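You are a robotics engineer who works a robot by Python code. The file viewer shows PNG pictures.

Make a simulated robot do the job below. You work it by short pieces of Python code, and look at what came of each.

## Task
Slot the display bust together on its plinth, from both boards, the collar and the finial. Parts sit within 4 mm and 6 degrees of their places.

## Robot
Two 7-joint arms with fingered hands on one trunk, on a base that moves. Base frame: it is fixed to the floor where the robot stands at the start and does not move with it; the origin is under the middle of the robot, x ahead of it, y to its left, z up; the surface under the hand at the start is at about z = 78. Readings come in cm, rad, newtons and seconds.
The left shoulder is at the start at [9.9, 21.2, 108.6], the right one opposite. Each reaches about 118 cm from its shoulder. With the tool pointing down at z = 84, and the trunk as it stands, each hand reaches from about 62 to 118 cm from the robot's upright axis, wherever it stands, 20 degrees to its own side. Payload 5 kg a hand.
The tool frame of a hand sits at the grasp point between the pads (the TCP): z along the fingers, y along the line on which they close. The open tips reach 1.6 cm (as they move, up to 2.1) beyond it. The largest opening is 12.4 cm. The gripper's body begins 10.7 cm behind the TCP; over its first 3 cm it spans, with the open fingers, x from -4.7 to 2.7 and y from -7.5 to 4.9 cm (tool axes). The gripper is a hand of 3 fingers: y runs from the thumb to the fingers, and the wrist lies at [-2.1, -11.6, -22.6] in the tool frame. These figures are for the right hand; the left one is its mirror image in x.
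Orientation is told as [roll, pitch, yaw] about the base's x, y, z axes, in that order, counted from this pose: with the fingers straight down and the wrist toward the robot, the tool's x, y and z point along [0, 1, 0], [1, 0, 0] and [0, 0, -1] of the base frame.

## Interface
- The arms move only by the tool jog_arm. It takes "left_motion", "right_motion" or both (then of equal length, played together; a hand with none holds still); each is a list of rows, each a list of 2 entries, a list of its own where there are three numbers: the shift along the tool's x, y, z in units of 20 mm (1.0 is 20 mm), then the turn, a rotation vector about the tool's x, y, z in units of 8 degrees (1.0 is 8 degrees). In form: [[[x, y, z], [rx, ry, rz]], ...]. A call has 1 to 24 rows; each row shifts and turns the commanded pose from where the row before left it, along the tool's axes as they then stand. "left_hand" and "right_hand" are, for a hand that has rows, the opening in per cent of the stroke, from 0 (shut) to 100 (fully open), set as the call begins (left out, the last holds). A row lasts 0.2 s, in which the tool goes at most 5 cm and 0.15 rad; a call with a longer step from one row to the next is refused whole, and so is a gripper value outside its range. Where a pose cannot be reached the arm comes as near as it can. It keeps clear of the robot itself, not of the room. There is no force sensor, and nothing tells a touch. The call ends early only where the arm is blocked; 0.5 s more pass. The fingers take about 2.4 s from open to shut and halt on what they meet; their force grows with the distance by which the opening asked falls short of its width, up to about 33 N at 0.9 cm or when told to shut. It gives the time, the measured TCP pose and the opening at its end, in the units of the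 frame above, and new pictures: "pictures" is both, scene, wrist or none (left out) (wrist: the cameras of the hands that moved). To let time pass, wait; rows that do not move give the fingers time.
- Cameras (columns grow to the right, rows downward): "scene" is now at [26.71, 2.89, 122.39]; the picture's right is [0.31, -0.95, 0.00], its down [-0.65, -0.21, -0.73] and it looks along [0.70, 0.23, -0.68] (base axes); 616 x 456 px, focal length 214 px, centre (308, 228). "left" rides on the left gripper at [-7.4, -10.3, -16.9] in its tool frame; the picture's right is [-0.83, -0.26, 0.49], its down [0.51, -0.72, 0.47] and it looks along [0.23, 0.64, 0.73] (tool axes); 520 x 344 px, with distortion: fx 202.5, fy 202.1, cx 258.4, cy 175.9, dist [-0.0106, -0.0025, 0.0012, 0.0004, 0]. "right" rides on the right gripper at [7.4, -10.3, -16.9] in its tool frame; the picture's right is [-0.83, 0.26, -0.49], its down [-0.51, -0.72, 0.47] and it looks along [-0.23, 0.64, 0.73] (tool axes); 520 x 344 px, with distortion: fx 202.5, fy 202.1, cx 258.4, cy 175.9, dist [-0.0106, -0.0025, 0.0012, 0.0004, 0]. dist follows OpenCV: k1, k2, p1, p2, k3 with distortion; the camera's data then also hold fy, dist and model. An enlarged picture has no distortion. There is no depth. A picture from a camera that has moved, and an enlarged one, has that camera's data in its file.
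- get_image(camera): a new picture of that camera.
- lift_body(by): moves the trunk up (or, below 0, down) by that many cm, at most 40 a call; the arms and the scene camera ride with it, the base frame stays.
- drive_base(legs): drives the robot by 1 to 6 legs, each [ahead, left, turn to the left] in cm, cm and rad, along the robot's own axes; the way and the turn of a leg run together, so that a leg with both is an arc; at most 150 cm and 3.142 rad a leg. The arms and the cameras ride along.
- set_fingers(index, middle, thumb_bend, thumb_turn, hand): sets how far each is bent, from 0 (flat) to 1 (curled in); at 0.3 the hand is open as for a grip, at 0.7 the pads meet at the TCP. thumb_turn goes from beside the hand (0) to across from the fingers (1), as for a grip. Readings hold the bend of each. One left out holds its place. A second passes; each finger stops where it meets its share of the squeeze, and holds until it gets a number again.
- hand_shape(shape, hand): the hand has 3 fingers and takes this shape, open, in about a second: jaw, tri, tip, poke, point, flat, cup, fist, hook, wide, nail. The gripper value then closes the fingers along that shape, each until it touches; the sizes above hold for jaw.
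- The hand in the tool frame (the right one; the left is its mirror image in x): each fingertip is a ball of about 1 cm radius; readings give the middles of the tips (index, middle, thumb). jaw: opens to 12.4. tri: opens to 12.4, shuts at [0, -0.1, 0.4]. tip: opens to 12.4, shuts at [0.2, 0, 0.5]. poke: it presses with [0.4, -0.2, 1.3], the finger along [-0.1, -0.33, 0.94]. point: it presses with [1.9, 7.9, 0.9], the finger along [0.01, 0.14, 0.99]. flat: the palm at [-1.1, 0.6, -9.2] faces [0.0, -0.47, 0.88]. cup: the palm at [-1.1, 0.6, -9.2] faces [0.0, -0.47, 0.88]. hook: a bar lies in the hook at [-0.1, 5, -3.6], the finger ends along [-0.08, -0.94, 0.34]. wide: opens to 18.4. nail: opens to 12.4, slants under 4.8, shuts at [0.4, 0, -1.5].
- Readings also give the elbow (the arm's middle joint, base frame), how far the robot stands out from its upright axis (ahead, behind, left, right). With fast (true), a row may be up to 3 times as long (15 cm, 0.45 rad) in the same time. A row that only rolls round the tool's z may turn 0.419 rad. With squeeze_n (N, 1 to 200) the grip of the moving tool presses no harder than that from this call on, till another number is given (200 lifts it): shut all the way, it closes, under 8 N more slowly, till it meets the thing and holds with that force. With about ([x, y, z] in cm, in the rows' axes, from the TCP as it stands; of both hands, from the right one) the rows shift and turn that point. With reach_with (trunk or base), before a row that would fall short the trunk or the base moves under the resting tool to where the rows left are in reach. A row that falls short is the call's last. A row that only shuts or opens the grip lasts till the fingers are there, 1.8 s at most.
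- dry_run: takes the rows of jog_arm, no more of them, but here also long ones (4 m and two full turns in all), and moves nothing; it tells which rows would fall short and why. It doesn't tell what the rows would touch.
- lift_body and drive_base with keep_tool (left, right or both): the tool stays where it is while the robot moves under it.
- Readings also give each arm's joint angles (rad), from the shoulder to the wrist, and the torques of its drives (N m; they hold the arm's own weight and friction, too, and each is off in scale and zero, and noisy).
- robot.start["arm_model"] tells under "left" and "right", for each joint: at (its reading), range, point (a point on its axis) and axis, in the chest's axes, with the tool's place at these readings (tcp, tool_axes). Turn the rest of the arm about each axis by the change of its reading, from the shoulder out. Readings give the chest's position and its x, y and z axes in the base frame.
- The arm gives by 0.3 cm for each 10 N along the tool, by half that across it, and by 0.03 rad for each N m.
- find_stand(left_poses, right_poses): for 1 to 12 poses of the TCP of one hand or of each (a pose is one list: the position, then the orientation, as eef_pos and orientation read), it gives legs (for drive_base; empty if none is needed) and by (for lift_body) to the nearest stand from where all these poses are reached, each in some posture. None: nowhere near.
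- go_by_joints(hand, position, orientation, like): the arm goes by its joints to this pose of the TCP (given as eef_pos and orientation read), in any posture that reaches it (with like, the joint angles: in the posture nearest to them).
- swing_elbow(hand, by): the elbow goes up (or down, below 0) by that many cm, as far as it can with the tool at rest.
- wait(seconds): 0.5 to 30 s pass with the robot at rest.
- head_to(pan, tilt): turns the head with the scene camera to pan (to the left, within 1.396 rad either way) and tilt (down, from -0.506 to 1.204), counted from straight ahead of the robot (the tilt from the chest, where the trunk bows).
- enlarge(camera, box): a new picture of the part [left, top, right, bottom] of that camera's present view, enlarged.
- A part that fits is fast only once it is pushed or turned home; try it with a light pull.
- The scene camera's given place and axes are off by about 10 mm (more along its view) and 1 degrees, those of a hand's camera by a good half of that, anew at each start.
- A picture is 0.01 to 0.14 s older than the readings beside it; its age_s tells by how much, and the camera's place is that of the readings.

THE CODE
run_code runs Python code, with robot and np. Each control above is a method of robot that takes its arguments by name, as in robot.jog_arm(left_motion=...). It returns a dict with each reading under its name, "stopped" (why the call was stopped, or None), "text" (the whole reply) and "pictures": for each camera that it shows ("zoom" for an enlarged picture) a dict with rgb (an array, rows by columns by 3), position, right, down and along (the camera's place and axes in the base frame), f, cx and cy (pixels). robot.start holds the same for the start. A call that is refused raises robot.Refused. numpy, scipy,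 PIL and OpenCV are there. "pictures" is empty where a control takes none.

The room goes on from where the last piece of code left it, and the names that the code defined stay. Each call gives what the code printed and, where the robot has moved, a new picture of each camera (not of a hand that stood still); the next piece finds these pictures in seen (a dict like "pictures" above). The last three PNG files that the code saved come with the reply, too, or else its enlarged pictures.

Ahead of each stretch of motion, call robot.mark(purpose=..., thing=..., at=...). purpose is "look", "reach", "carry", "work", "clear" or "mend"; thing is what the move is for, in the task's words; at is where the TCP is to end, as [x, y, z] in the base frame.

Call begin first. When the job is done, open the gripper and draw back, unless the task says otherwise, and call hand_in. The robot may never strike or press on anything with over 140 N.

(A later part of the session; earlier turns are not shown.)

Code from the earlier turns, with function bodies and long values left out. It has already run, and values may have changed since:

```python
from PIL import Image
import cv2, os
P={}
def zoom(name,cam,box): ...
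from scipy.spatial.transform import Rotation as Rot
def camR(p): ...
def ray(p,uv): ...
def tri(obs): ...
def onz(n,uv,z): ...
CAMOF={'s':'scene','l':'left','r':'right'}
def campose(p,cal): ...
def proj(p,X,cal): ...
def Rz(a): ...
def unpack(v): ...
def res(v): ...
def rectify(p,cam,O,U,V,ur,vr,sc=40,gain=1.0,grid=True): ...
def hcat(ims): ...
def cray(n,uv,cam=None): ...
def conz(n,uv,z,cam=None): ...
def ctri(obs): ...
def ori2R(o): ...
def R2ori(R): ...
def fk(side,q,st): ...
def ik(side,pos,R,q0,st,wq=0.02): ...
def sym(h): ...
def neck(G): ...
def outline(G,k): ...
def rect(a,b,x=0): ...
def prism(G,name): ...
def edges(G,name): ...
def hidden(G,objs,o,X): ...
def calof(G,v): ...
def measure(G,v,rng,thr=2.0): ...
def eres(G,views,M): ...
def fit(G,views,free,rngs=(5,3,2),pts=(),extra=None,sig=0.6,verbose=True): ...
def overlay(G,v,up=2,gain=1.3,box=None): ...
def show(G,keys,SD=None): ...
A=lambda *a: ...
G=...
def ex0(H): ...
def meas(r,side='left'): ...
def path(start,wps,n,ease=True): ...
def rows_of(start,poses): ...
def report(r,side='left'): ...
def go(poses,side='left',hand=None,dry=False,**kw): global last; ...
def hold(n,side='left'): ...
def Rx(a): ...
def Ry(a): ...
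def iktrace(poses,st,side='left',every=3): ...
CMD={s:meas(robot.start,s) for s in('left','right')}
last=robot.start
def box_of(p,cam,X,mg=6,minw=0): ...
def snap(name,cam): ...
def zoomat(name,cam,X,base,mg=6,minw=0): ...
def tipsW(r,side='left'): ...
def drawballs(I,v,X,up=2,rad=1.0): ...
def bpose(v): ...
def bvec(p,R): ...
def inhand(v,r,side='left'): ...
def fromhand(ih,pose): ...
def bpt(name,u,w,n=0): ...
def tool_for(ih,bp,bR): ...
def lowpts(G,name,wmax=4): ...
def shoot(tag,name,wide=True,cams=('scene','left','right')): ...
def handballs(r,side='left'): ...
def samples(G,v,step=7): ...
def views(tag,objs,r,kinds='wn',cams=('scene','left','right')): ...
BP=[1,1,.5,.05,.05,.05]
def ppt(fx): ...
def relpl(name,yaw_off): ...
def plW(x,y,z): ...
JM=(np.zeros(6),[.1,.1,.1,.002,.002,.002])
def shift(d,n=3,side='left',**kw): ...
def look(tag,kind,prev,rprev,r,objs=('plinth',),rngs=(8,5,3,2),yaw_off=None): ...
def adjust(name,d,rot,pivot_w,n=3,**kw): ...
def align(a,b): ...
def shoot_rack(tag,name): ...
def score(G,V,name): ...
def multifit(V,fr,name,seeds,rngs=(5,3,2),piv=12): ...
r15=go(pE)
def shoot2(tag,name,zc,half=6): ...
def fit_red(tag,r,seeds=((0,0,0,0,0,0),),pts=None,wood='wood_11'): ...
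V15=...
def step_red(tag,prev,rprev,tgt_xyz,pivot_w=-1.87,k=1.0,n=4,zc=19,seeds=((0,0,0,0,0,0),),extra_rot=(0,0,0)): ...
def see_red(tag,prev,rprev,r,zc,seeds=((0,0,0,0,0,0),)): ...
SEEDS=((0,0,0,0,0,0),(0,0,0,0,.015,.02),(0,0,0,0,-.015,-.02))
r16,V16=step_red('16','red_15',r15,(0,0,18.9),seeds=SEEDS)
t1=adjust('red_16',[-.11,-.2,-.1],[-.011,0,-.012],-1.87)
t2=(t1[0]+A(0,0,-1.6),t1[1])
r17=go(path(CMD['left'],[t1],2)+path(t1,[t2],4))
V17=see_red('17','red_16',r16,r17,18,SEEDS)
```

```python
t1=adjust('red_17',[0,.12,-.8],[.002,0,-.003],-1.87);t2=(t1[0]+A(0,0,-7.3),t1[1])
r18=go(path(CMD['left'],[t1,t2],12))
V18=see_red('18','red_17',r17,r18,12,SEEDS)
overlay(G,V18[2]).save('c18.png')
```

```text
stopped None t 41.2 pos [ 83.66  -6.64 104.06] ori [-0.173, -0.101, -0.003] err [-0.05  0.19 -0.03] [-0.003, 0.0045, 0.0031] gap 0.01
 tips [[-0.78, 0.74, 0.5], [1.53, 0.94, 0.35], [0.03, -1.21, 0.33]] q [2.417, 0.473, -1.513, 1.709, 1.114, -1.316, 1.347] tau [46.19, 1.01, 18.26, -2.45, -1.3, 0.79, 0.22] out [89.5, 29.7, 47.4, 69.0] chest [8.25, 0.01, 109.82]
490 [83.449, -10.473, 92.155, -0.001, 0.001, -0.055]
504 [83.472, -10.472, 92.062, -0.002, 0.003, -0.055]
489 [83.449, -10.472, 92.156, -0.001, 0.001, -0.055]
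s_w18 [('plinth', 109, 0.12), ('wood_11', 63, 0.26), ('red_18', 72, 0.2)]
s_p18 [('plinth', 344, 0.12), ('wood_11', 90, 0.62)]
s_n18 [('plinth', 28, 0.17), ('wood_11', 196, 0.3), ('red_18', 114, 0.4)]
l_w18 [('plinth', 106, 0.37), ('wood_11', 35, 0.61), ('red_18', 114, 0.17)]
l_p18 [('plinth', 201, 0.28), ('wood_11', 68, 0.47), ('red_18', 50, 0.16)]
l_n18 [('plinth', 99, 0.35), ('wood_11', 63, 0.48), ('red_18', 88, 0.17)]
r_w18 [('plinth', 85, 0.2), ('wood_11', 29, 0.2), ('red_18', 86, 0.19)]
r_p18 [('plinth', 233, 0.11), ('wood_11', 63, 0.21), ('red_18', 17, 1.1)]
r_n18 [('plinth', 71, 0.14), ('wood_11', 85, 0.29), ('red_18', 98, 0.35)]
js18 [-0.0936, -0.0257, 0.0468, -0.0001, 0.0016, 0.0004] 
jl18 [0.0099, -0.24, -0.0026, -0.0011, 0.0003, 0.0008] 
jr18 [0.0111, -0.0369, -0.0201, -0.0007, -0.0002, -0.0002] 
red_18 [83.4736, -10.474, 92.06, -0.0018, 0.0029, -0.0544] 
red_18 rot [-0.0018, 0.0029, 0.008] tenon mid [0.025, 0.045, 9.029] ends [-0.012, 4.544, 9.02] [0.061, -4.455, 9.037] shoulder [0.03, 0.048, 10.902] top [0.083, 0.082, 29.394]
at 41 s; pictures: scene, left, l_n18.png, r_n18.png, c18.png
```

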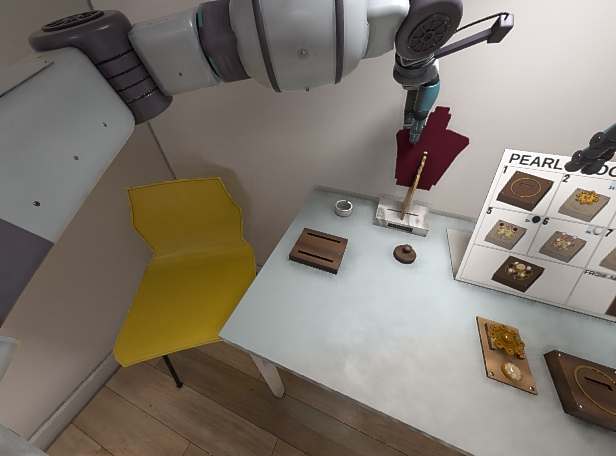

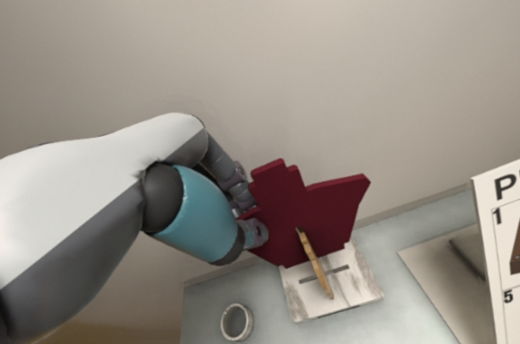

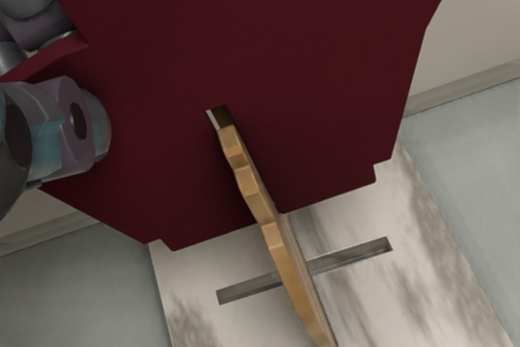

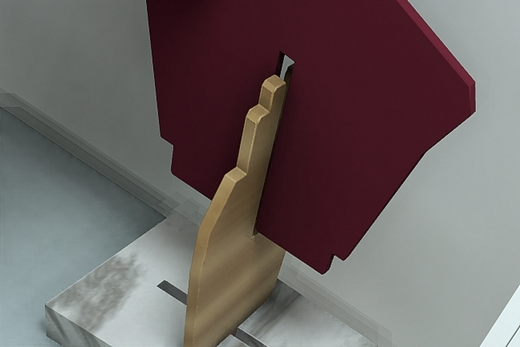

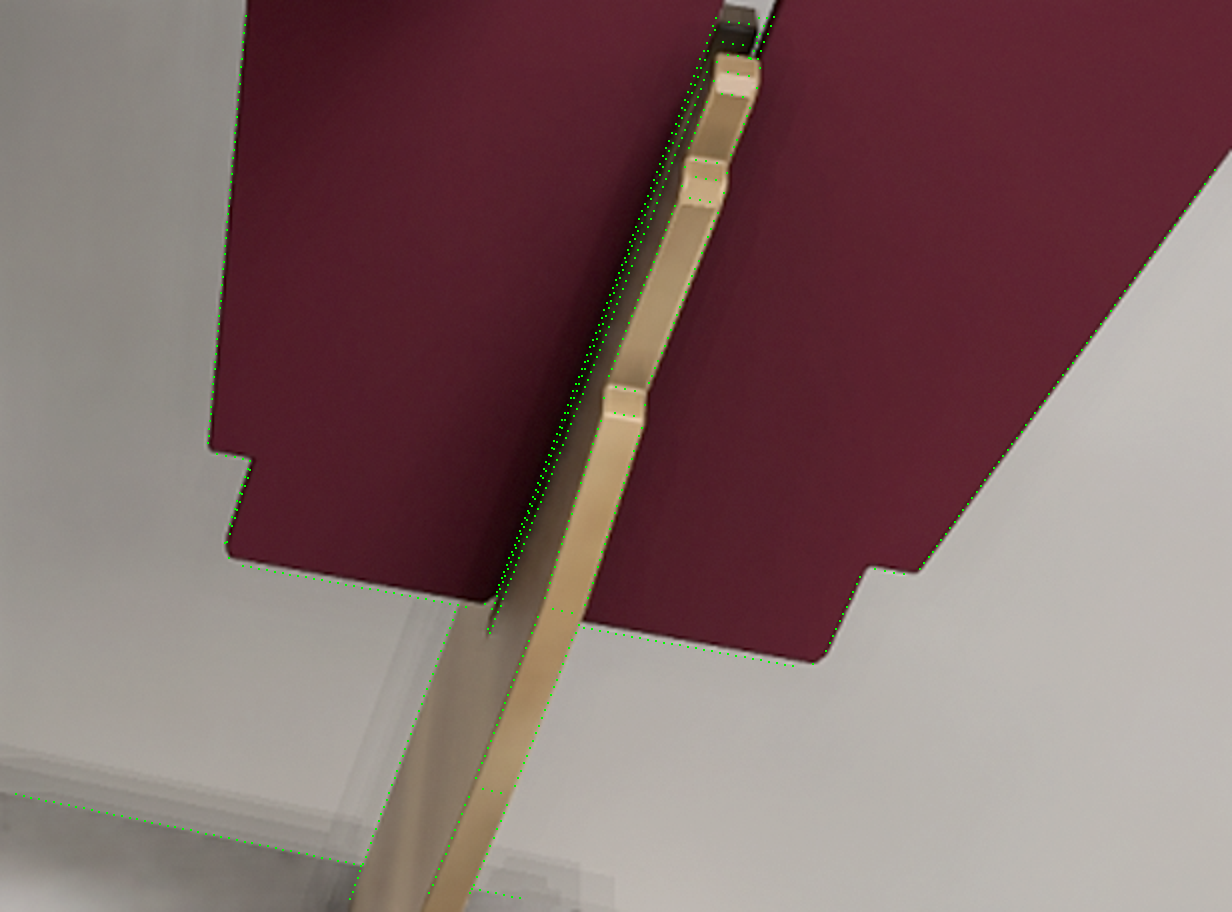

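```python
r19=shift([0,-.04,-1.6],n=5)
V19=see_red('19','red_18',r18,r19,10,SEEDS)
```

```text
stopped None t 42.6 pos [ 83.7   -6.66 102.31] ori [-0.173, -0.101, -0.003] err [-0.01  0.21 -0.18] [-0.003, 0.0045, 0.0031] gap 0.01
 tips [[-0.78, 0.74, 0.5], [1.53, 0.94, 0.35], [0.03, -1.21, 0.33]] q [2.398, 0.476, -1.531, 1.721, 1.091, -1.299, 1.365] tau [47.62, 1.49, 18.65, -2.89, -1.25, 0.89, 0.22] out [89.5, 29.7, 47.4, 69.0] chest [8.32, -0.01, 109.88]
538 [83.455, -10.536, 90.436, -0.002, 0.001, -0.055]
538 [83.455, -10.536, 90.436, -0.002, 0.001, -0.055]
538 [83.455, -10.537, 90.437, -0.002, 0.001, -0.055]
s_w19 [('plinth', 116, 0.1), ('wood_11', 62, 0.23), ('red_19', 102, 0.46)]
s_p19 [('plinth', 340, 0.12), ('wood_11', 94, 0.56), ('red_19', 17, 0.39)]
s_n19 [('plinth', 65, 0.14), ('wood_11', 182, 0.27), ('red_19', 141, 0.45)]
l_w19 [('plinth', 115, 0.42), ('wood_11', 38, 0.69), ('red_19', 113, 0.21)]
l_p19 [('plinth', 198, 0.35), ('wood_11', 73, 0.55), ('red_19', 48, 0.11)]
l_n19 [('plinth', 99, 0.27), ('wood_11', 73, 0.58), ('red_19', 81, 0.29)]
r_w19 [('plinth', 87, 0.23), ('wood_11', 32, 0.18), ('red_19', 92, 0.18)]
r_p19 [('plinth', 233, 0.11), ('wood_11', 65, 0.24), ('red_19', 30, 0.44)]
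r_n19 [('plinth', 109, 0.13), ('wood_11', 108, 0.29), ('red_19', 107, 0.34)]
js19 [-0.1179, -0.0176, 0.0185, 0.0002, 0.0017, 0.0006] 
jl19 [-0.0, -0.3177, -0.0503, 0.0004, 0.0027, 0.0013] 
jr19 [0.0674, -0.1076, -0.0746, -0.0021, -0.0005, -0.0011] 
red_19 [83.4555, -10.5366, 90.4346, -0.0018, 0.0007, -0.0548] 
red_19 rot [-0.0018, 0.0007, 0.0077] tenon mid [0.015, -0.019, 7.403] ends [-0.02, 4.481, 7.395] [0.049, -4.518, 7.411] shoulder [0.016, -0.015, 9.277] top [0.028, 0.018, 27.769]
at 43 s; pictures: scene, left, s_n19.png, l_n19.png, r_n19.png
```

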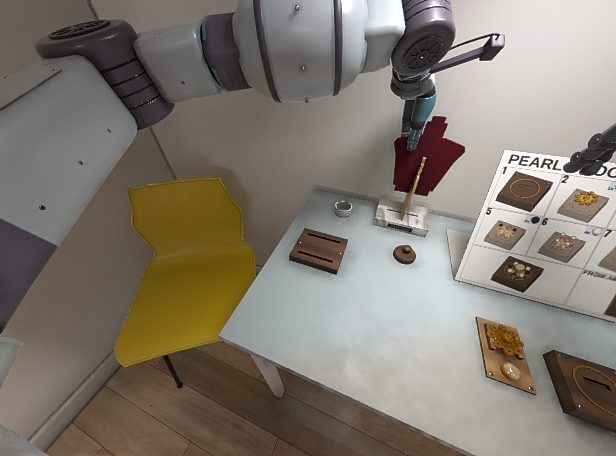

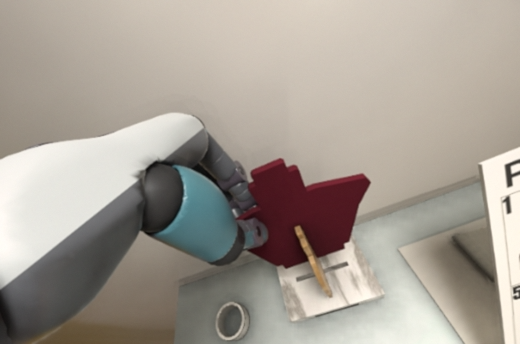

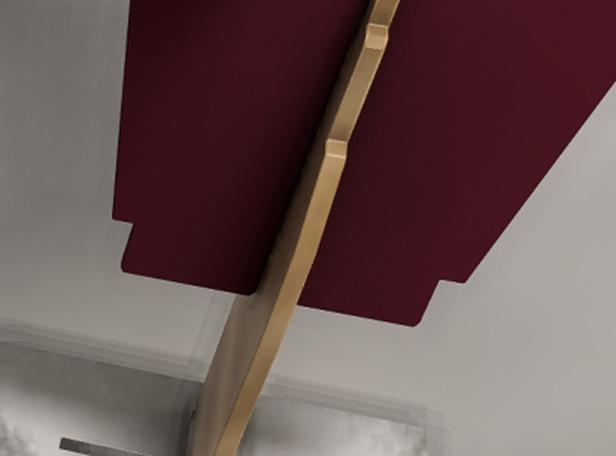

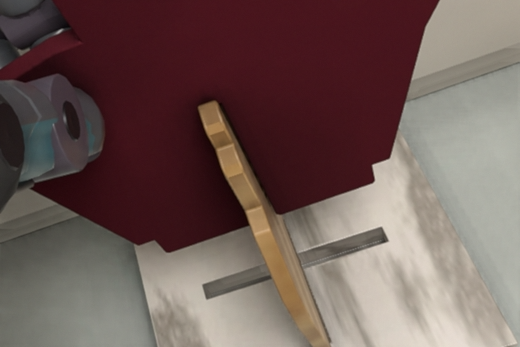

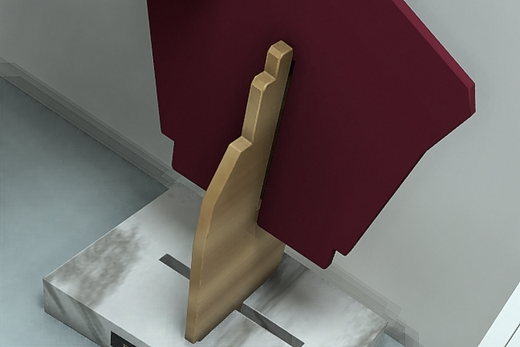

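```python
r20=shift([0,0,-7.1],n=12)
V20=see_red('20','red_19',r19,r20,4,SEEDS[:1])
overlay(G,V20[7]).save('c20.png')
```

```text
stopped None t 45.3 pos [83.8  -6.93 95.26] ori [-0.173, -0.101, -0.003] err [ 0.09 -0.06 -0.13] [-0.003, 0.0045, 0.0031] gap 0.01
 tips [[-0.78, 0.74, 0.5], [1.53, 0.94, 0.35], [0.03, -1.21, 0.33]] q [2.311, 0.485, -1.569, 1.752, 0.988, -1.255, 1.419] tau [47.69, 1.56, 19.02, -1.62, -1.39, 0.81, 0.32] out [89.5, 29.7, 47.5, 69.1] chest [8.17, 0.0, 110.15]
821 [83.527, -10.566, 83.317, -0.003, -0.005, -0.058]
s_w20 [('plinth', 111, 0.13), ('wood_11', 92, 0.36), ('red_20', 133, 0.26)]
s_p20 [('plinth', 292, 0.24), ('wood_11', 73, 0.36), ('red_20', 103, 0.2)]
s_n20 [('plinth', 160, 0.28), ('wood_11', 127, 0.43), ('red_20', 146, 0.34)]
l_w20 [('plinth', 118, 0.31), ('wood_11', 65, 0.42), ('red_20', 120, 0.21)]
l_p20 [('plinth', 171, 0.23), ('wood_11', 84, 0.49), ('red_20', 63, 0.16)]
l_n20 [('plinth', 92, 0.32), ('wood_11', 115, 0.54), ('red_20', 90, 0.2)]
r_w20 [('plinth', 105, 0.16), ('wood_11', 63, 0.4), ('red_20', 107, 0.18)]
r_p20 [('plinth', 190, 0.1), ('wood_11', 61, 0.57), ('red_20', 102, 0.21)]
r_n20 [('plinth', 145, 0.11), ('wood_11', 95, 0.58), ('red_20', 140, 0.24)]
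js20 [-0.3518, -0.1791, 0.0721, -0.0014, 0.0045, 0.0022] 
jl20 [0.0904, -0.1123, 0.1127, 0.0054, 0.0014, 0.001] 
jr20 [-0.2, -0.1451, -0.1223, -0.0023, 0.004, -0.0012] 
red_20 [83.5279, -10.5665, 83.3153, -0.0032, -0.0052, -0.0579] 
red_20 rot [-0.0032, -0.0052, 0.0046] tenon mid [0.1, -0.047, 0.284] ends [0.079, 4.453, 0.269] [0.12, -4.546, 0.298] shoulder [0.09, -0.041, 2.158] top [-0.006, 0.018, 20.649]
at 45 s; pictures: scene, left, l_n20.png, r_n20.png, c20.png
```

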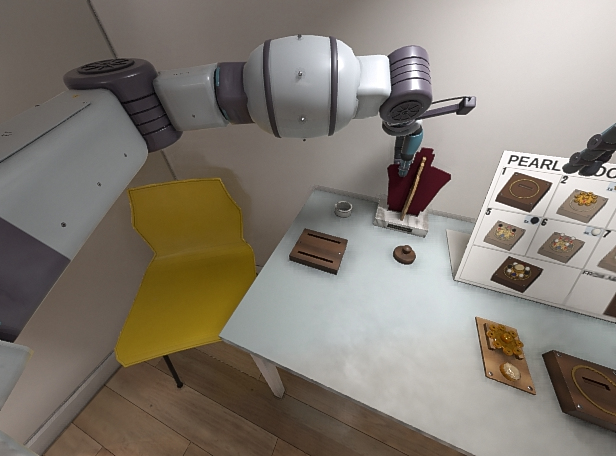

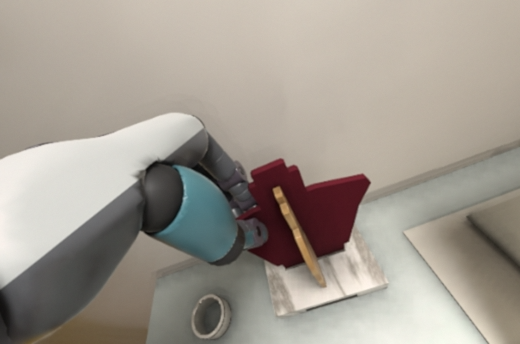

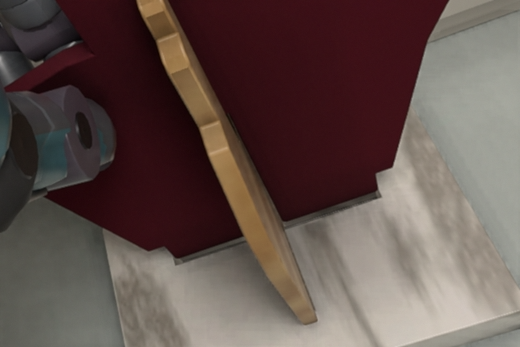

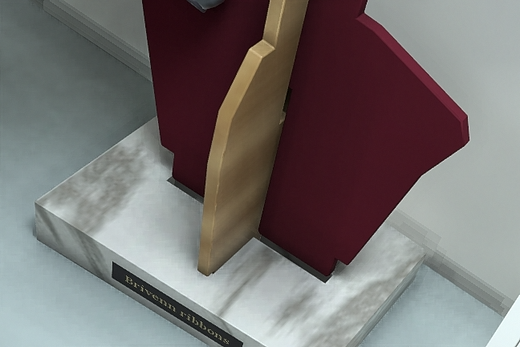

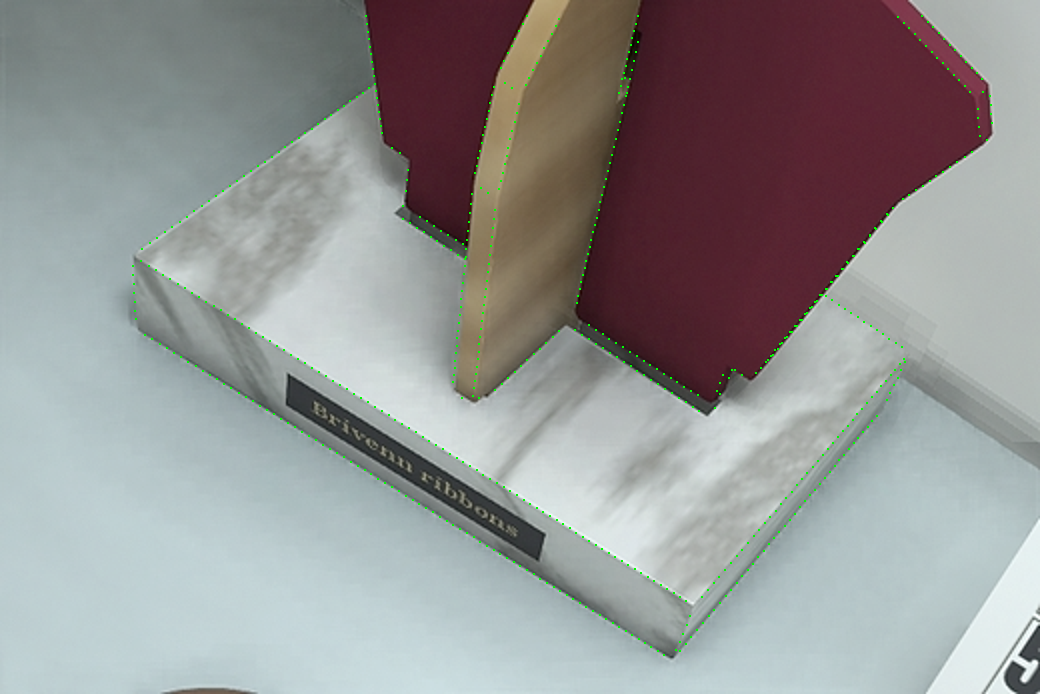

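```python
def fit_both(tag,r,wprev,rngs=(4,3,2)):
    w='wood_'+tag;G[w]=G[wprev].copy();V=views(tag,['plinth',w,'red_'+tag],r,kinds='wpn')
    fr={f'j{c}{tag}':JM for c in 'slr'};fr[w]=BP;fr['red_'+tag]=BP
    fit(G,V,fr,rngs=rngs,verbose=False);show(G,[k for k in fr if k[0]=='j']);relpl(w,-np.pi/2);relpl('red_'+tag,0);return V
V20=fit_both('20',r20,'wood_11')
```

```text
js20 [0.0984, -0.0628, -0.09, -0.0004, -0.0016, 0.0007] 
jl20 [0.1819, -0.1104, 0.0793, 0.0057, -0.0011, 0.0008] 
jr20 [-0.1408, -0.039, -0.093, -0.0004, 0.0031, -0.0008] 
wood_20 rot [0.0042, -0.0012, 0.0002] tenon mid [0.006, -0.053, -1.714] ends [3.511, -0.052, -1.699] [-3.499, -0.054, -1.729] shoulder [-0.002, -0.051, 0.16] top [-0.08, -0.028, 18.651]
red_20 rot [-0.0016, -0.0066, 0.0065] tenon mid [0.09, -0.075, 0.299] ends [0.061, 4.425, 0.292] [0.119, -4.574, 0.306] shoulder [0.078, -0.072, 2.172] top [-0.044, -0.044, 20.664]
at 45 s; pictures: none, as the robot has not moved
```

```python
t1=adjust('red_20',[-.08,.08,-.1],[0,.005,-.004],-1.87);t2=(t1[0]+A(0,0,-.8),t1[1])
r21=go(path(CMD['left'],[t1],1)+path(t1,[t2],3))
G['red_21']=fromhand(inhand(G['red_20'],r20),meas(r21));shoot2('21','red_21',3)
V21=fit_both('21',r21,'wood_20',rngs=(8,5,3,2))
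```

```text
stopped None t 46.5 pos [83.8  -6.75 94.36] ori [-0.173, -0.1, -0.013] err [ 0.08  0.04 -0.13] [-0.0033, 0.0006, -0.0029] gap 0.01
 tips [[-0.78, 0.74, 0.5], [1.53, 0.94, 0.35], [0.03, -1.21, 0.33]] q [2.313, 0.49, -1.587, 1.758, 0.983, -1.236, 1.421] tau [46.85, 1.43, 19.3, -1.38, -1.36, 0.82, 0.25] out [89.5, 29.7, 47.8, 69.0] chest [8.22, -0.12, 109.97]
js21 [0.068, -0.0112, -0.0197, 0.0001, -0.0007, 0.0004] 
jl21 [0.1461, -0.197, 0.0883, 0.0019, 0.0006, -0.0002] 
jr21 [-0.0717, -0.0098, -0.0375, -0.0002, 0.0015, -0.0005] 
wood_21 rot [0.003, -0.0012, -0.0055] tenon mid [0.019, -0.029, -1.772] ends [3.524, -0.048, -1.762] [-3.485, -0.009, -1.783] shoulder [0.014, -0.026, 0.101] top [-0.042, -0.005, 18.593]
red_21 rot [-0.0001, -0.0028, -0.0009] tenon mid [0.085, 0.032, -0.768] ends [0.089, 4.532, -0.768] [0.081, -4.468, -0.767] shoulder [0.08, 0.032, 1.106] top [0.028, 0.034, 19.598]
at 46 s; pictures: scene, left, s_n21.png, l_n21.png, r_n21.png
```

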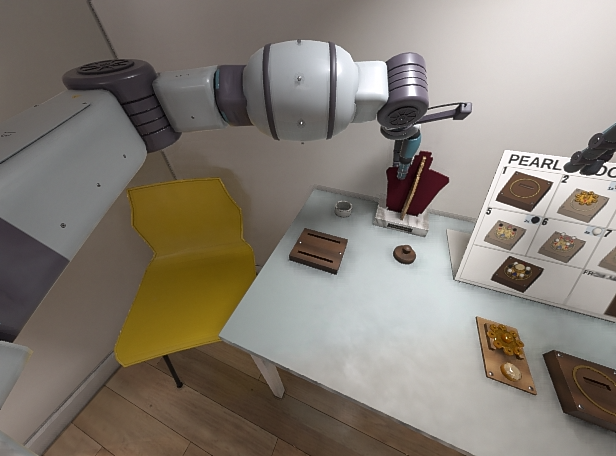

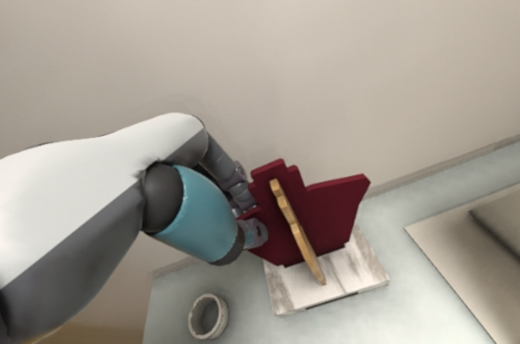

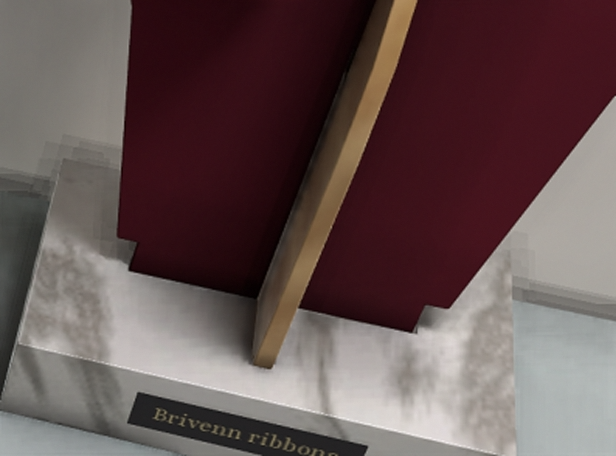

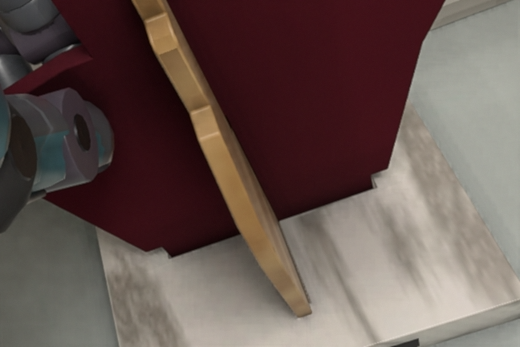

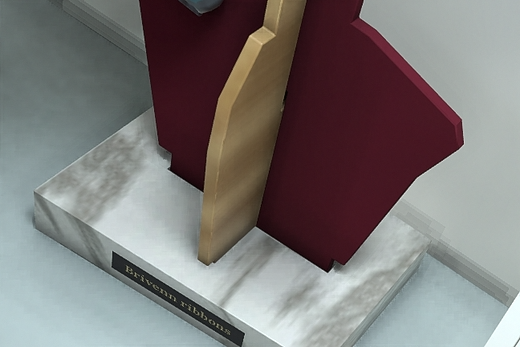

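```python
r22=shift([-.03,0,-1.3],n=4)
G['red_22']=fromhand(inhand(G['red_21'],r21),meas(r22));shoot2('22','red_22',3)
V22=fit_both('22',r22,'wood_21',rngs=(8,5,3,2))
```

```text
stopped None t 47.5 pos [83.62 -6.75 93.18] ori [-0.176, -0.102, -0.012] err [-0.07  0.04 -0.01] [-0.0063, -0.0014, -0.0022] gap 0.01
 tips [[-0.78, 0.74, 0.5], [1.53, 0.94, 0.35], [0.03, -1.21, 0.33]] q [2.297, 0.492, -1.588, 1.763, 0.965, -1.23, 1.428] tau [45.3, 1.49, 18.32, -1.08, -1.18, 0.64, 0.14] out [89.5, 29.7, 47.9, 69.0] chest [8.19, -0.11, 109.97]
js22 [0.0586, -0.0179, 0.0025, -0.0, -0.0005, 0.0005] 
jl22 [0.0495, -0.2075, 0.1178, 0.0004, 0.0001, 0.0008] 
jr22 [-0.0132, 0.0002, -0.0015, 0.0, 0.0004, -0.0004] 
wood_22 rot [0.0035, -0.0045, -0.0099] tenon mid [0.034, -0.022, -1.79] ends [3.539, -0.056, -1.778] [-3.47, 0.013, -1.803] shoulder [0.028, -0.013, 0.083] top [-0.036, 0.071, 18.575]
red_22 rot [-0.0076, -0.0011, 0.0014] tenon mid [0.013, -0.001, -1.838] ends [0.006, 4.498, -1.872] [0.019, -4.501, -1.804] shoulder [0.01, 0.013, 0.036] top [-0.011, 0.154, 18.527]
at 48 s; pictures: scene, left, s_n22.png, l_n22.png, r_n22.png
```

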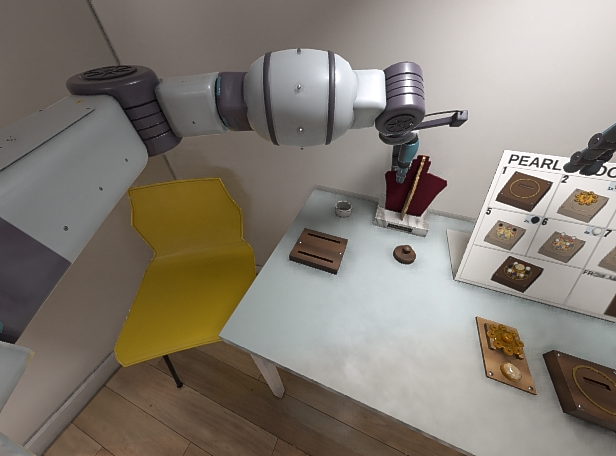

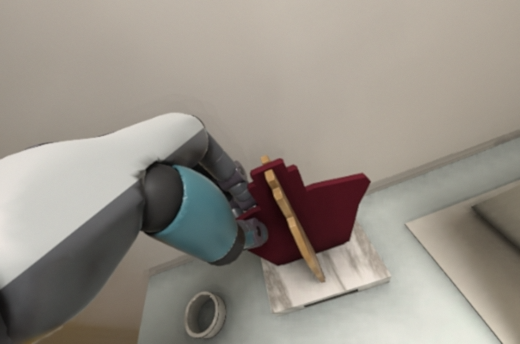

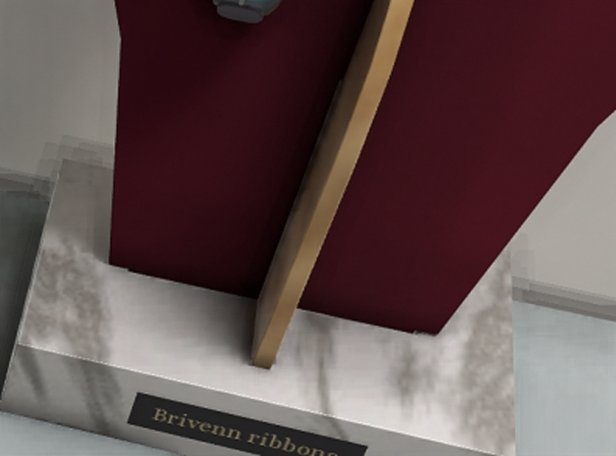

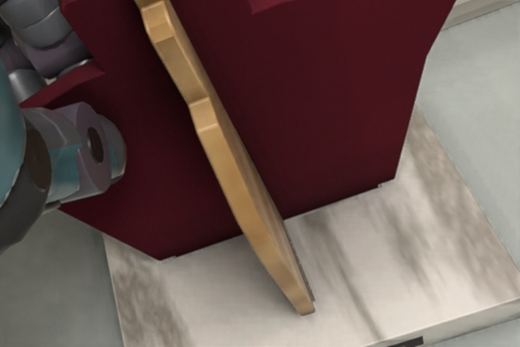

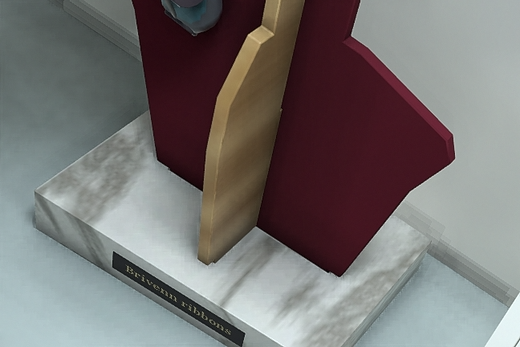

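```python
def cyl(c,rad,z0,z1): return [(c[0]+rad*np.cos(t),c[1]+rad*np.sin(t),z) for t in np.linspace(0,6.28,12) for z in(z0,z1)]
zoomat('s_f22','scene',cyl((68.2,-11.5),3.2,78.2,82),'s_22',minw=70)
zoomat('r_f22','right',cyl((68.2,-11.5),3.2,78.2,82),'r_22',minw=70)
zoomat('r_c22','right',cyl((81.5,7.6),3.0,78.2,81.3),'r_22',minw=70)
zoomat('s_c22','scene',cyl((81.5,7.6),3.0,78.2,81.3),'s_22',minw=70)
zoomat('l_c22','left',cyl((81.5,7.6),3.0,78.2,81.3),'l_22',minw=70)
hcat([Image.fromarray(P[n]['rgb']) for n in('s_f22','r_f22')]).save('f22.png')
hcat([Image.fromarray(P[n]['rgb']) for n in('s_c22','r_c22','l_c22')]).save('g22.png')
```

```text
at 48 s; pictures: l_c22.png, f22.png, g22.png
```

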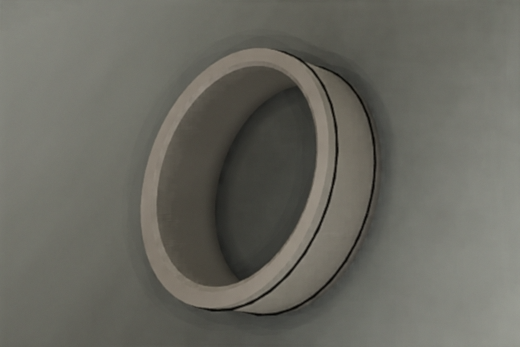

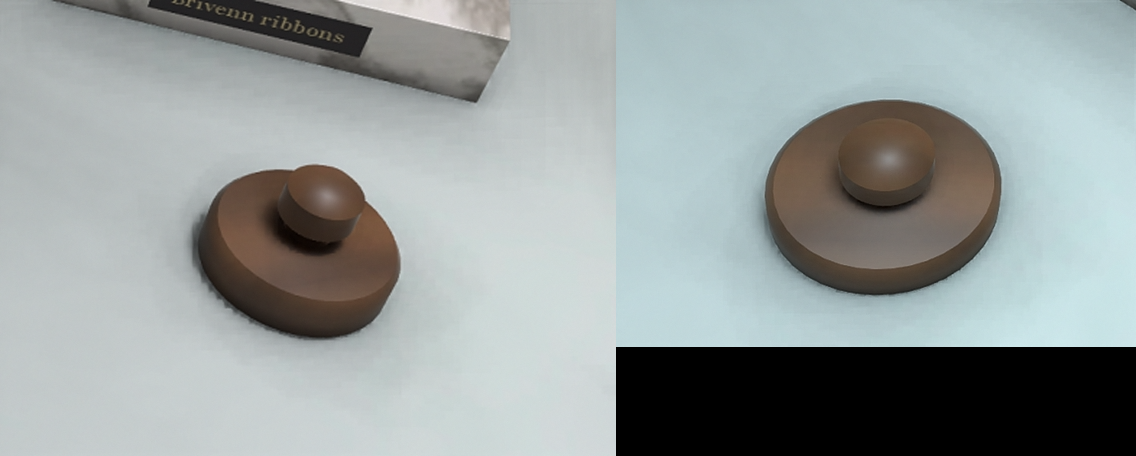

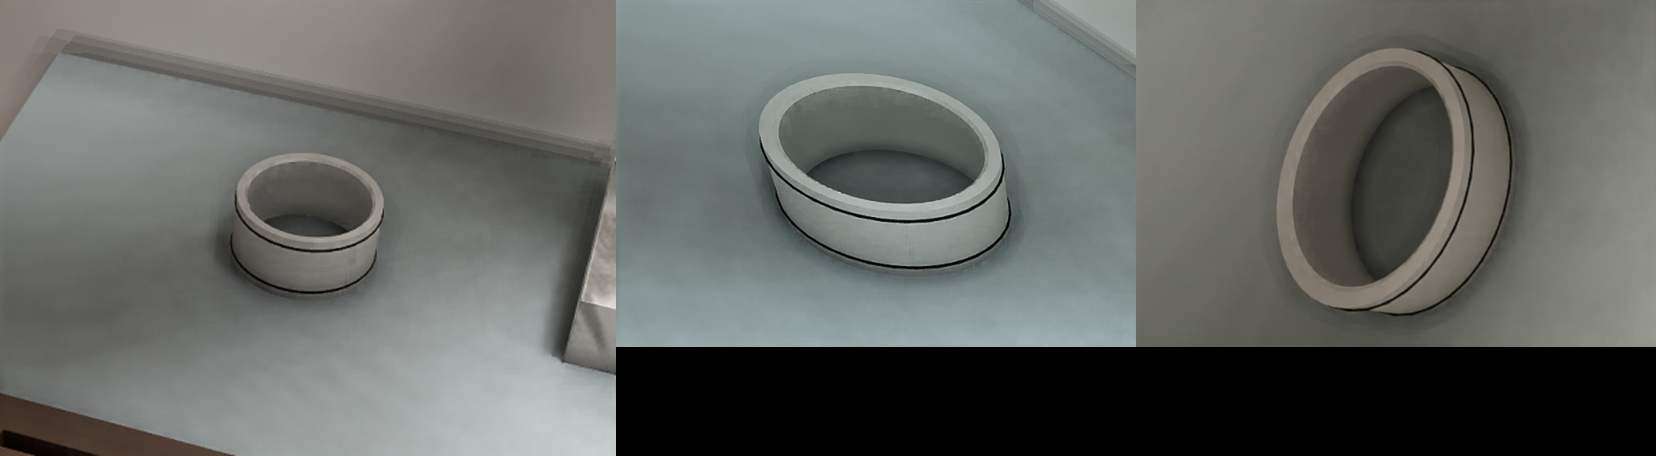

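```python
lib3=r'''
_edges0=edges if '_edges0' not in globals() else _edges0
_hidden0=hidden if '_hidden0' not in globals() else _hidden0
def rounds(G,name):
    if name.startswith('col'):
        ri,ro,h=G['cold'];return [(ri,h),(ro,h-.1),(ri,0)],[(ri,0),(ro,0),(ro,h-.1),(ro-.1,h),(ri,h)]
    r1,z1,r0,rk,zk1,zk0=G['find']
    return [(r1,z1),(r0,.1),(rk,zk1),(rk,zk0)],[(0,0),(r0-.1,0),(r0,.1),(r0,z1-.3),(r1,z1),(.6,z1+.1),(.6,zk0-.3),(rk,zk0),(rk,zk1),(.6,zk1+.35),(0,zk1+.42)]
def isround(n): return n[:3] in('col','fin')
def edges(G,name):
    if not isround(name): return _edges0(G,name)
    p,R=bpose(G[name]);N=28;t=np.arange(N+1)*2*np.pi/N;E=[];k=1/(1-(1-np.cos(np.pi/N))*.8)
    for r,z in rounds(G,name)[0]:
        C=np.c_[k*r*np.cos(t),k*r*np.sin(t),np.full(N+1,z)];E.append(np.stack([C[:-1],C[1:]],1))
    return np.concatenate(E)@R.T+p
def hidden(G,objs,o,X):
    hid=_hidden0(G,[n for n in objs if not isround(n)],o,X)
    for name in objs:
        if not isround(name): continue
        p,R=bpose(G[name]);m=np.zeros((800,800),np.uint8);pr=np.array(rounds(G,name)[1])
        cv2.fillPoly(m,[np.round((pr+1)*100).astype(np.int32)],1);m[:,90:100]=m[:,100:101];m=cv2.erode(m,np.ones((7,7),np.uint8))
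        D=o-X;D/=np.linalg.norm(D,axis=1)[:,None];Q=((X-p)[:,None]+np.arange(0,25,.04)[None,:,None]*D[:,None])@R
        I=np.clip(np.round((np.stack([np.hypot(Q[...,0],Q[...,1]),Q[...,2]],-1)+1)*100).astype(int),0,799)
        hid|=m[I[...,1],I[...,0]].any(1)
    return hid
def circ_res(H,v,name,i,uvs):
    p,R=bpose(H[name]);r,z=rounds(H,name)[0][i];t=np.linspace(0,2*np.pi,721)
    q=proj(P[v['pic']],np.c_[r*np.cos(t),r*np.sin(t),np.full(len(t),z)]@R.T+p,calof(H,v));out=[]
    for uv in uvs:
        j=np.argmin(np.linalg.norm(q[:-1]-uv,axis=1));d=q[j+1]-q[j];d/=np.linalg.norm(d);e=np.array(uv)-q[j];out.append(d[0]*e[1]-d[1]*e[0])
    return out
'''
exec(lib3)
zt=G['zt'][0]
G.update(cold=A(2.35,2.8,2.9),col_0=A(81.5,7.7,zt,0,0,0),find=A(2.75,1.6,2.9,1.15,3.2,2.5),fin_0=A(68.2,-11.5,zt,0,0,0))
mk=lambda n,o,j:dict(pic=n,cam=CAMOF[n[0]],objs=[o],jit=j)
VC=[mk('s_c22','col_0','js22'),mk('r_c22','col_0','jr22'),mk('l_c22','col_0','jl22'),mk('l_ring','col_0','jl0'),mk('r_ring','col_0','jr0')]
VF=[mk('s_f22','fin_0','js22'),mk('r_f22','fin_0','jr22'),mk('l_fin','fin_0','jl0'),mk('r_fin','fin_0','jr0'),mk('l_pl1','fin_0','jl1')]
FLAT=[1,1,.01,1e-4,1e-4,1e-4]
def exc(H): return np.r_[circ_res(H,VC[0],'col_0',0,[(248,195),(370,204),(305,160),(312,237)]),circ_res(H,VC[1],'col_0',0,[(163,132),(369,160),(245,86),(290,204)]),circ_res(H,VC[2],'col_0',0,[(157,205),(317,150),(258,66),(215,287)]),circ_res(H,VC[2],'col_0',1,[(141,210),(255,48)])]/2
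fit(G,VC,dict(col_0=FLAT,cold=.5),rngs=(0,),extra=exc,verbose=False);show(G,['col_0','cold'])
fit(G,VC,dict(col_0=FLAT,cold=.5),rngs=(5,3,2));show(G,['col_0','cold'])
def exf(H): return np.r_[circ_res(H,VF[0],'fin_0',0,[(218,205),(335,301),(398,255)]),circ_res(H,VF[1],'fin_0',0,[(157,185),(378,180),(268,268)]),circ_res(H,VF[2],'fin_0',0,[(160,170),(265,232)]),
   circ_res(H,VF[0],'fin_0',1,[(318,337),(240,313)]),circ_res(H,VF[1],'fin_0',1,[(268,294)]),circ_res(H,VF[0],'fin_0',2,[(286,185),(330,220),(364,203)]),circ_res(H,VF[1],'fin_0',2,[(222,155),(319,155),(270,191)]),circ_res(H,VF[0],'fin_0',3,[(325,241)]),circ_res(H,VF[1],'fin_0',3,[(270,206)])]/2
fit(G,VF,dict(fin_0=FLAT,find=.5),rngs=(0,),extra=exf,verbose=False);show(G,['fin_0','find'])
fit(G,VF,dict(fin_0=FLAT,find=.5),rngs=(4,3,2),extra=exf);show(G,['fin_0','find'])
hcat([overlay(G,VC[i],box=b) for i,b in((0,[200,120,420,320]),(1,[120,50,420,300]),(2,[120,30,400,330]))]).save('h22.png')
hcat([overlay(G,VF[i],box=b) for i,b in((0,[180,140,420,350]),(1,[130,80,400,310]),(2,[130,80,400,280]))]).save('i22.png')
```

```text
col_0 [81.6805, 7.6018, 78.1975, 0.0, -0.0, -0.0] 
cold [2.3499, 2.8498, 2.6839] 
s_c22 [('col_0', 60, 0.44)]
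r_c22 [('col_0', 101, 0.42)]
l_c22 [('col_0', 126, 0.62)]
l_ring [('col_0', 67, 0.32)]
r_ring [('col_0', 75, 0.34)]
col_0 [81.7054, 7.6116, 78.2235, 0.0, -0.0, 0.0] 
cold [2.3639, 2.8736, 2.6358] 
fin_0 [68.203, -11.6396, 78.1973, -0.0, -0.0, -0.0] 
find [2.6199, 1.6104, 2.8372, 1.1077, 3.4616, 2.5017] 
s_f22 [('fin_0', 71, 0.36)]
r_f22 [('fin_0', 118, 0.27)]
l_fin [('fin_0', 93, 0.21)]
r_fin [('fin_0', 108, 0.35)]
l_pl1 [('fin_0', 37, 0.22)]
fin_0 [68.1924, -11.6464, 78.1818, -0.0, -0.0, -0.0] 
find [2.6158, 1.6102, 2.8172, 1.1037, 3.5134, 2.5033]
at 48 s; pictures: h22.png, i22.png
```

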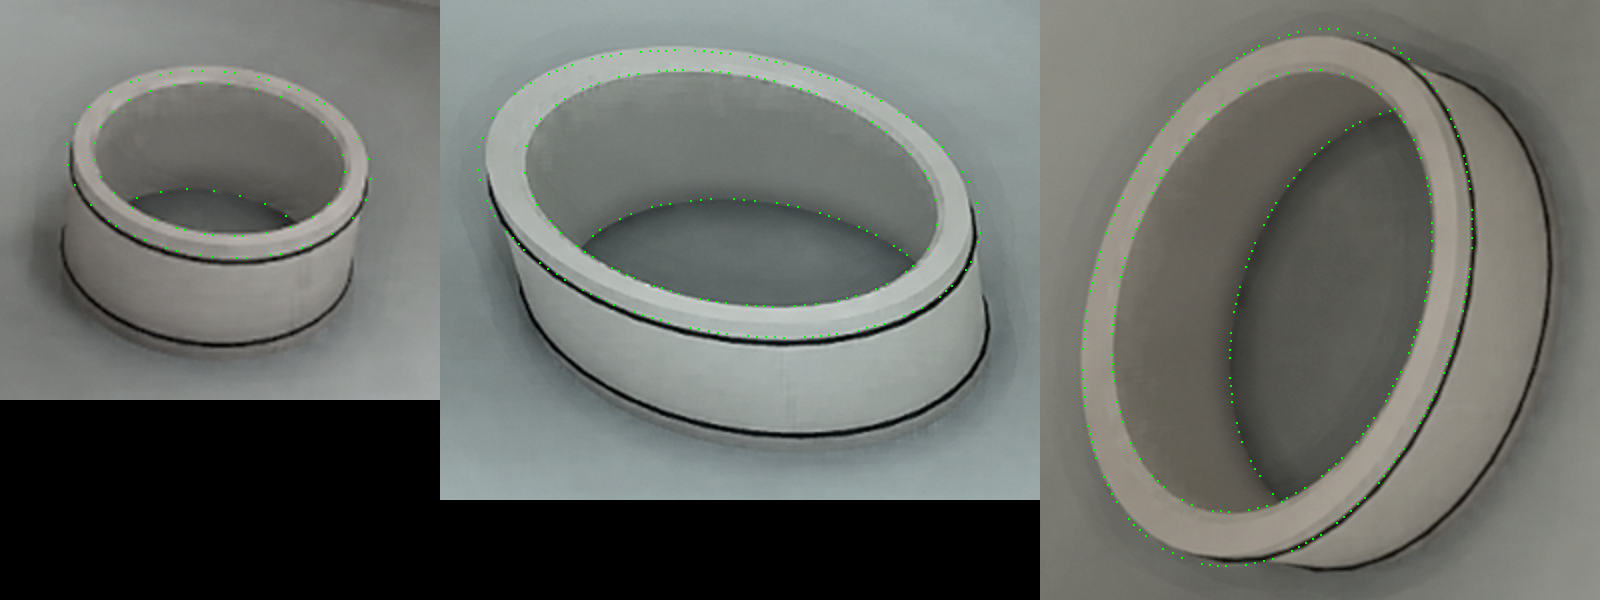

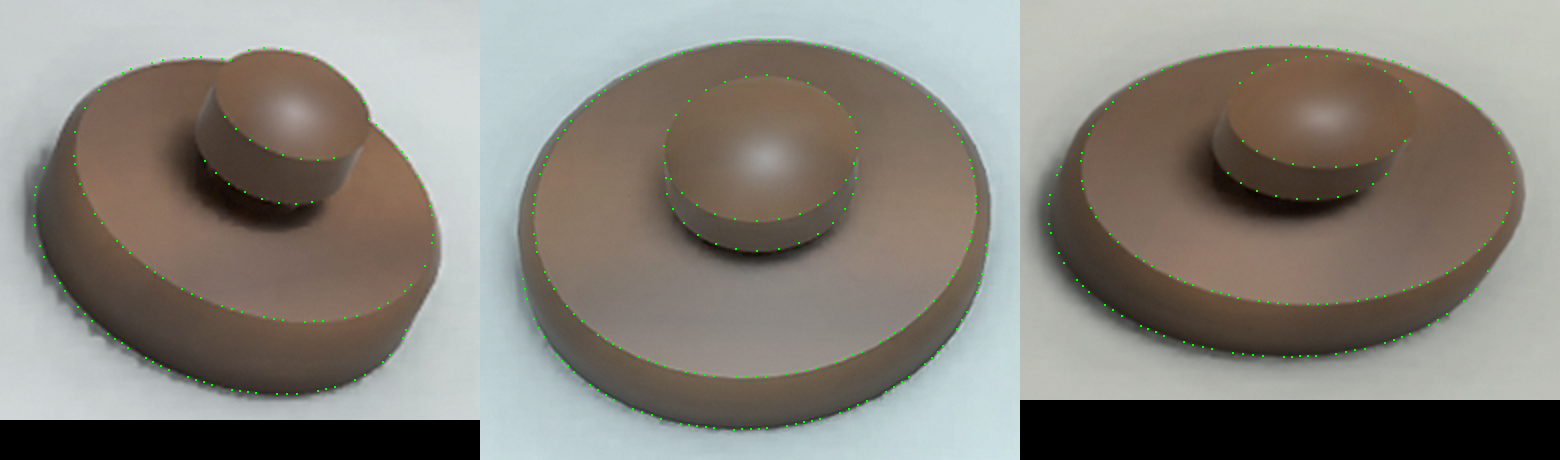

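```python
def handmodel(p,R,g,side='left'):
    d=(g-3.7)/2;B=[]
    ch=[([(-.8,2.85+d,.5),(-1,3.8+.85*d,-1.3),(-1.2,4.6+.6*d,-3.9),(-1.5,3.7,-9.5)],[1.05,1.25,1.25,1.4]),
        ([(1.55,2.8+d,.5),(1.55,4.5+.85*d,-1),(1.55,6.1+.6*d,-3.9),(1.55,4,-9.5)],[1.05,1.25,1.25,1.4]),
        ([(0,-3-d,.4),(0,-4.2-.85*d,-1.8),(0,-5-.5*d,-6),(0,-3.5,-11)],[1.15,1.4,1.6,2.0])]
    for pts_,rs in ch:
        for i in range(3):
            for k in np.linspace(0,1,4): B.append((A(*pts_[i])*(1-k)+A(*pts_[i+1])*k,rs[i]*(1-k)+rs[i+1]*k))
    B+=[(A(.3,1,-11.5),3.2),(A(.3,-3,-14),3.5),(A(0,-7,-18),4.5),(A(0,-12,-24),5.5),(A(-7.4,-10.3,-17.5),2.5)]
    m=A(1 if side=='left' else -1,1,1)
    return np.array([p+R@(b*m) for b,_ in B]),np.array([r for _,r in B])
def bustpts():
    out=[]
    for n in('wood_22','red_22'):
        E=edges(G,n);out.append((E[:,:1]+np.linspace(0,1,12)[None,:,None]*(E[:,1:]-E[:,:1])).reshape(-1,3))
    E=edges(G,'plinth');out.append((E[:,:1]+np.linspace(0,1,30)[None,:,None]*(E[:,1:]-E[:,:1])).reshape(-1,3))
    return np.concatenate(out)
BPTS=bustpts()
def clear(poses,gaps,side='left',extra=None):
    Q=BPTS if extra is None else np.r_[BPTS,extra]
    for i,((p,R),g) in enumerate(zip(poses,np.broadcast_to(gaps,len(poses)))):
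        C,rs=handmodel(p,R,g,side);db=(np.linalg.norm(C[:,None]-Q[None],axis=2)-rs[:,None]).min()
        dw=(6.72-((C-plW(0,0,0))@Rz(G['pl'][2]))[:,0]-rs).min()
        print(i,p.round(1),R2ori(R).round(2),'gap %.1f bust %.1f wall %.1f table %.1f'%(g,db,dw,(C[:,2]-rs).min()-G['zt'][0]))
p0,Rc=CMD['left']
pF=path((p0,Rc),[(p0+A(0,.3,4.2),Rc),(p0+A(-2.2,3.8,5.6),Rc)],7)
Rcol=ori2R([0,0,-.85]);gc=G['col_0'][:3]+A(0,0,1.6)-Rcol@A(.3,.05,.45);print(gc)
pG=path(pF[-1],[(A(80.5,6,96),ori2R([-.05,-.03,-.55])),(gc+A(0,.5,8),Rcol),(gc+A(0,0,.1),Rcol)],18)
clear(pF,1.6);clear(pG,np.minimum(1.6+np.arange(1,19)*1.05,7.6));iktrace(pF+pG,last,every=6)
```

```text
[81.45  7.45 80.27]
0 [83.7 -6.8 94.1] [-0.17 -0.1  -0.01] gap 1.6 bust 0.7 wall 0.5 table 14.2
1 [83.7 -6.7 95.6] [-0.17 -0.1  -0.01] gap 1.6 bust 0.5 wall 0.5 table 15.6
2 [83.7 -6.6 97. ] [-0.17 -0.1  -0.01] gap 1.6 bust 0.8 wall 0.5 table 17.0
3 [83.6 -6.2 97.8] [-0.17 -0.1  -0.01] gap 1.6 bust 0.8 wall 0.7 table 17.9
4 [82.9 -5.1 98.4] [-0.17 -0.1  -0.01] gap 1.6 bust 1.3 wall 1.4 table 18.5
5 [82.  -3.8 98.7] [-0.17 -0.1  -0.01] gap 1.6 bust 2.4 wall 2.3 table 18.8
6 [81.5 -3.  98.8] [-0.17 -0.1  -0.01] gap 1.6 bust 3.2 wall 2.9 table 18.9
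0 [81.4 -2.3 98.8] [-0.16 -0.1  -0.04] gap 2.7 bust 3.4 wall 2.7 table 18.8
1 [81.2 -1.4 98.7] [-0.15 -0.09 -0.08] gap 3.7 bust 3.6 wall 2.5 table 18.7
2 [81.  -0.3 98.6] [-0.14 -0.08 -0.14] gap 4.8 bust 3.8 wall 2.3 table 18.6
3 [80.8  1.  98.4] [-0.12 -0.08 -0.2 ] gap 5.8 bust 3.9 wall 2.1 table 18.4
4 [80.7  2.3 98.1] [-0.11 -0.07 -0.27] gap 6.8 bust 4.1 wall 2.0 table 18.0
5 [80.6  3.5 97.6] [-0.09 -0.06 -0.35] gap 7.6 bust 4.3 wall 1.9 table 17.6
6 [80.5  4.6 97.1] [-0.07 -0.05 -0.43] gap 7.6 bust 4.6 wall 2.0 table 17.1
7 [80.5  5.6 96.4] [-0.06 -0.03 -0.51] gap 7.6 bust 4.8 wall 2.2 table 16.5
8 [80.5  6.4 95.4] [-0.04 -0.02 -0.6 ] gap 7.6 bust 4.8 wall 2.4 table 15.6
9 [80.8  7.1 93.5] [-0.02 -0.01 -0.7 ] gap 7.6 bust 4.5 wall 2.4 table 13.7
10 [81.2  7.7 91.1] [-0.01 -0.01 -0.8 ] gap 7.6 bust 4.2 wall 2.4 table 11.4
11 [81.4  7.9 88.8] [-0.   -0.   -0.85] gap 7.6 bust 4.0 wall 2.4 table 9.1
12 [81.4  7.9 86.9] [-0.    0.   -0.85] gap 7.6 bust 4.4 wall 2.4 table 7.2
13 [81.4  7.9 85.1] [-0.    0.   -0.85] gap 7.6 bust 4.7 wall 2.4 table 5.4
14 [81.4  7.8 83.6] [-0.    0.   -0.85] gap 7.6 bust 4.9 wall 2.4 table 3.8
15 [81.4  7.7 82.2] [-0.    0.   -0.85] gap 7.6 bust 5.1 wall 2.4 table 2.5
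16 [81.4  7.6 81.1] [-0.    0.   -0.85] gap 7.6 bust 4.7 wall 2.4 table 1.4
17 [81.4  7.5 80.4] [-0.    0.   -0.85] gap 7.6 bust 4.5 wall 2.4 table 0.6
0 [83.69 -6.78 94.15] [ 2.31  0.49 -1.58  1.76  0.98 -1.24  1.42] 0.0 el [ 53.48  40.36 113.5 ] wr [ 70.04  -0.73 114.74]
6 [81.49 -2.99 98.79] [ 2.36  0.57 -1.55  1.84  1.05 -1.28  1.39] 0.0 el [ 51.36  44.03 115.69] wr [ 67.84   3.06 119.38]
12 [80.59  3.5  97.63] [ 2.34  0.72 -1.53  1.83  1.25 -1.12  0.89] 0.0 el [ 47.8   49.82 114.41] wr [ 69.96  11.75 119.22]
18 [81.43  7.94 88.83] [ 2.21  0.77 -1.53  1.72  1.51 -0.98  0.12] 0.0 el [ 46.69  51.74 109.25] wr [ 75.37  18.03 111.38]
24 [81.45  7.45 80.37] [ 2.11  0.76 -1.58  1.71  1.42 -0.87  0.13] 0.0 el [ 46.87  51.35 105.59] wr [ 75.4   17.55 102.93]
at 48 s; pictures: none, as the robot has not moved
```

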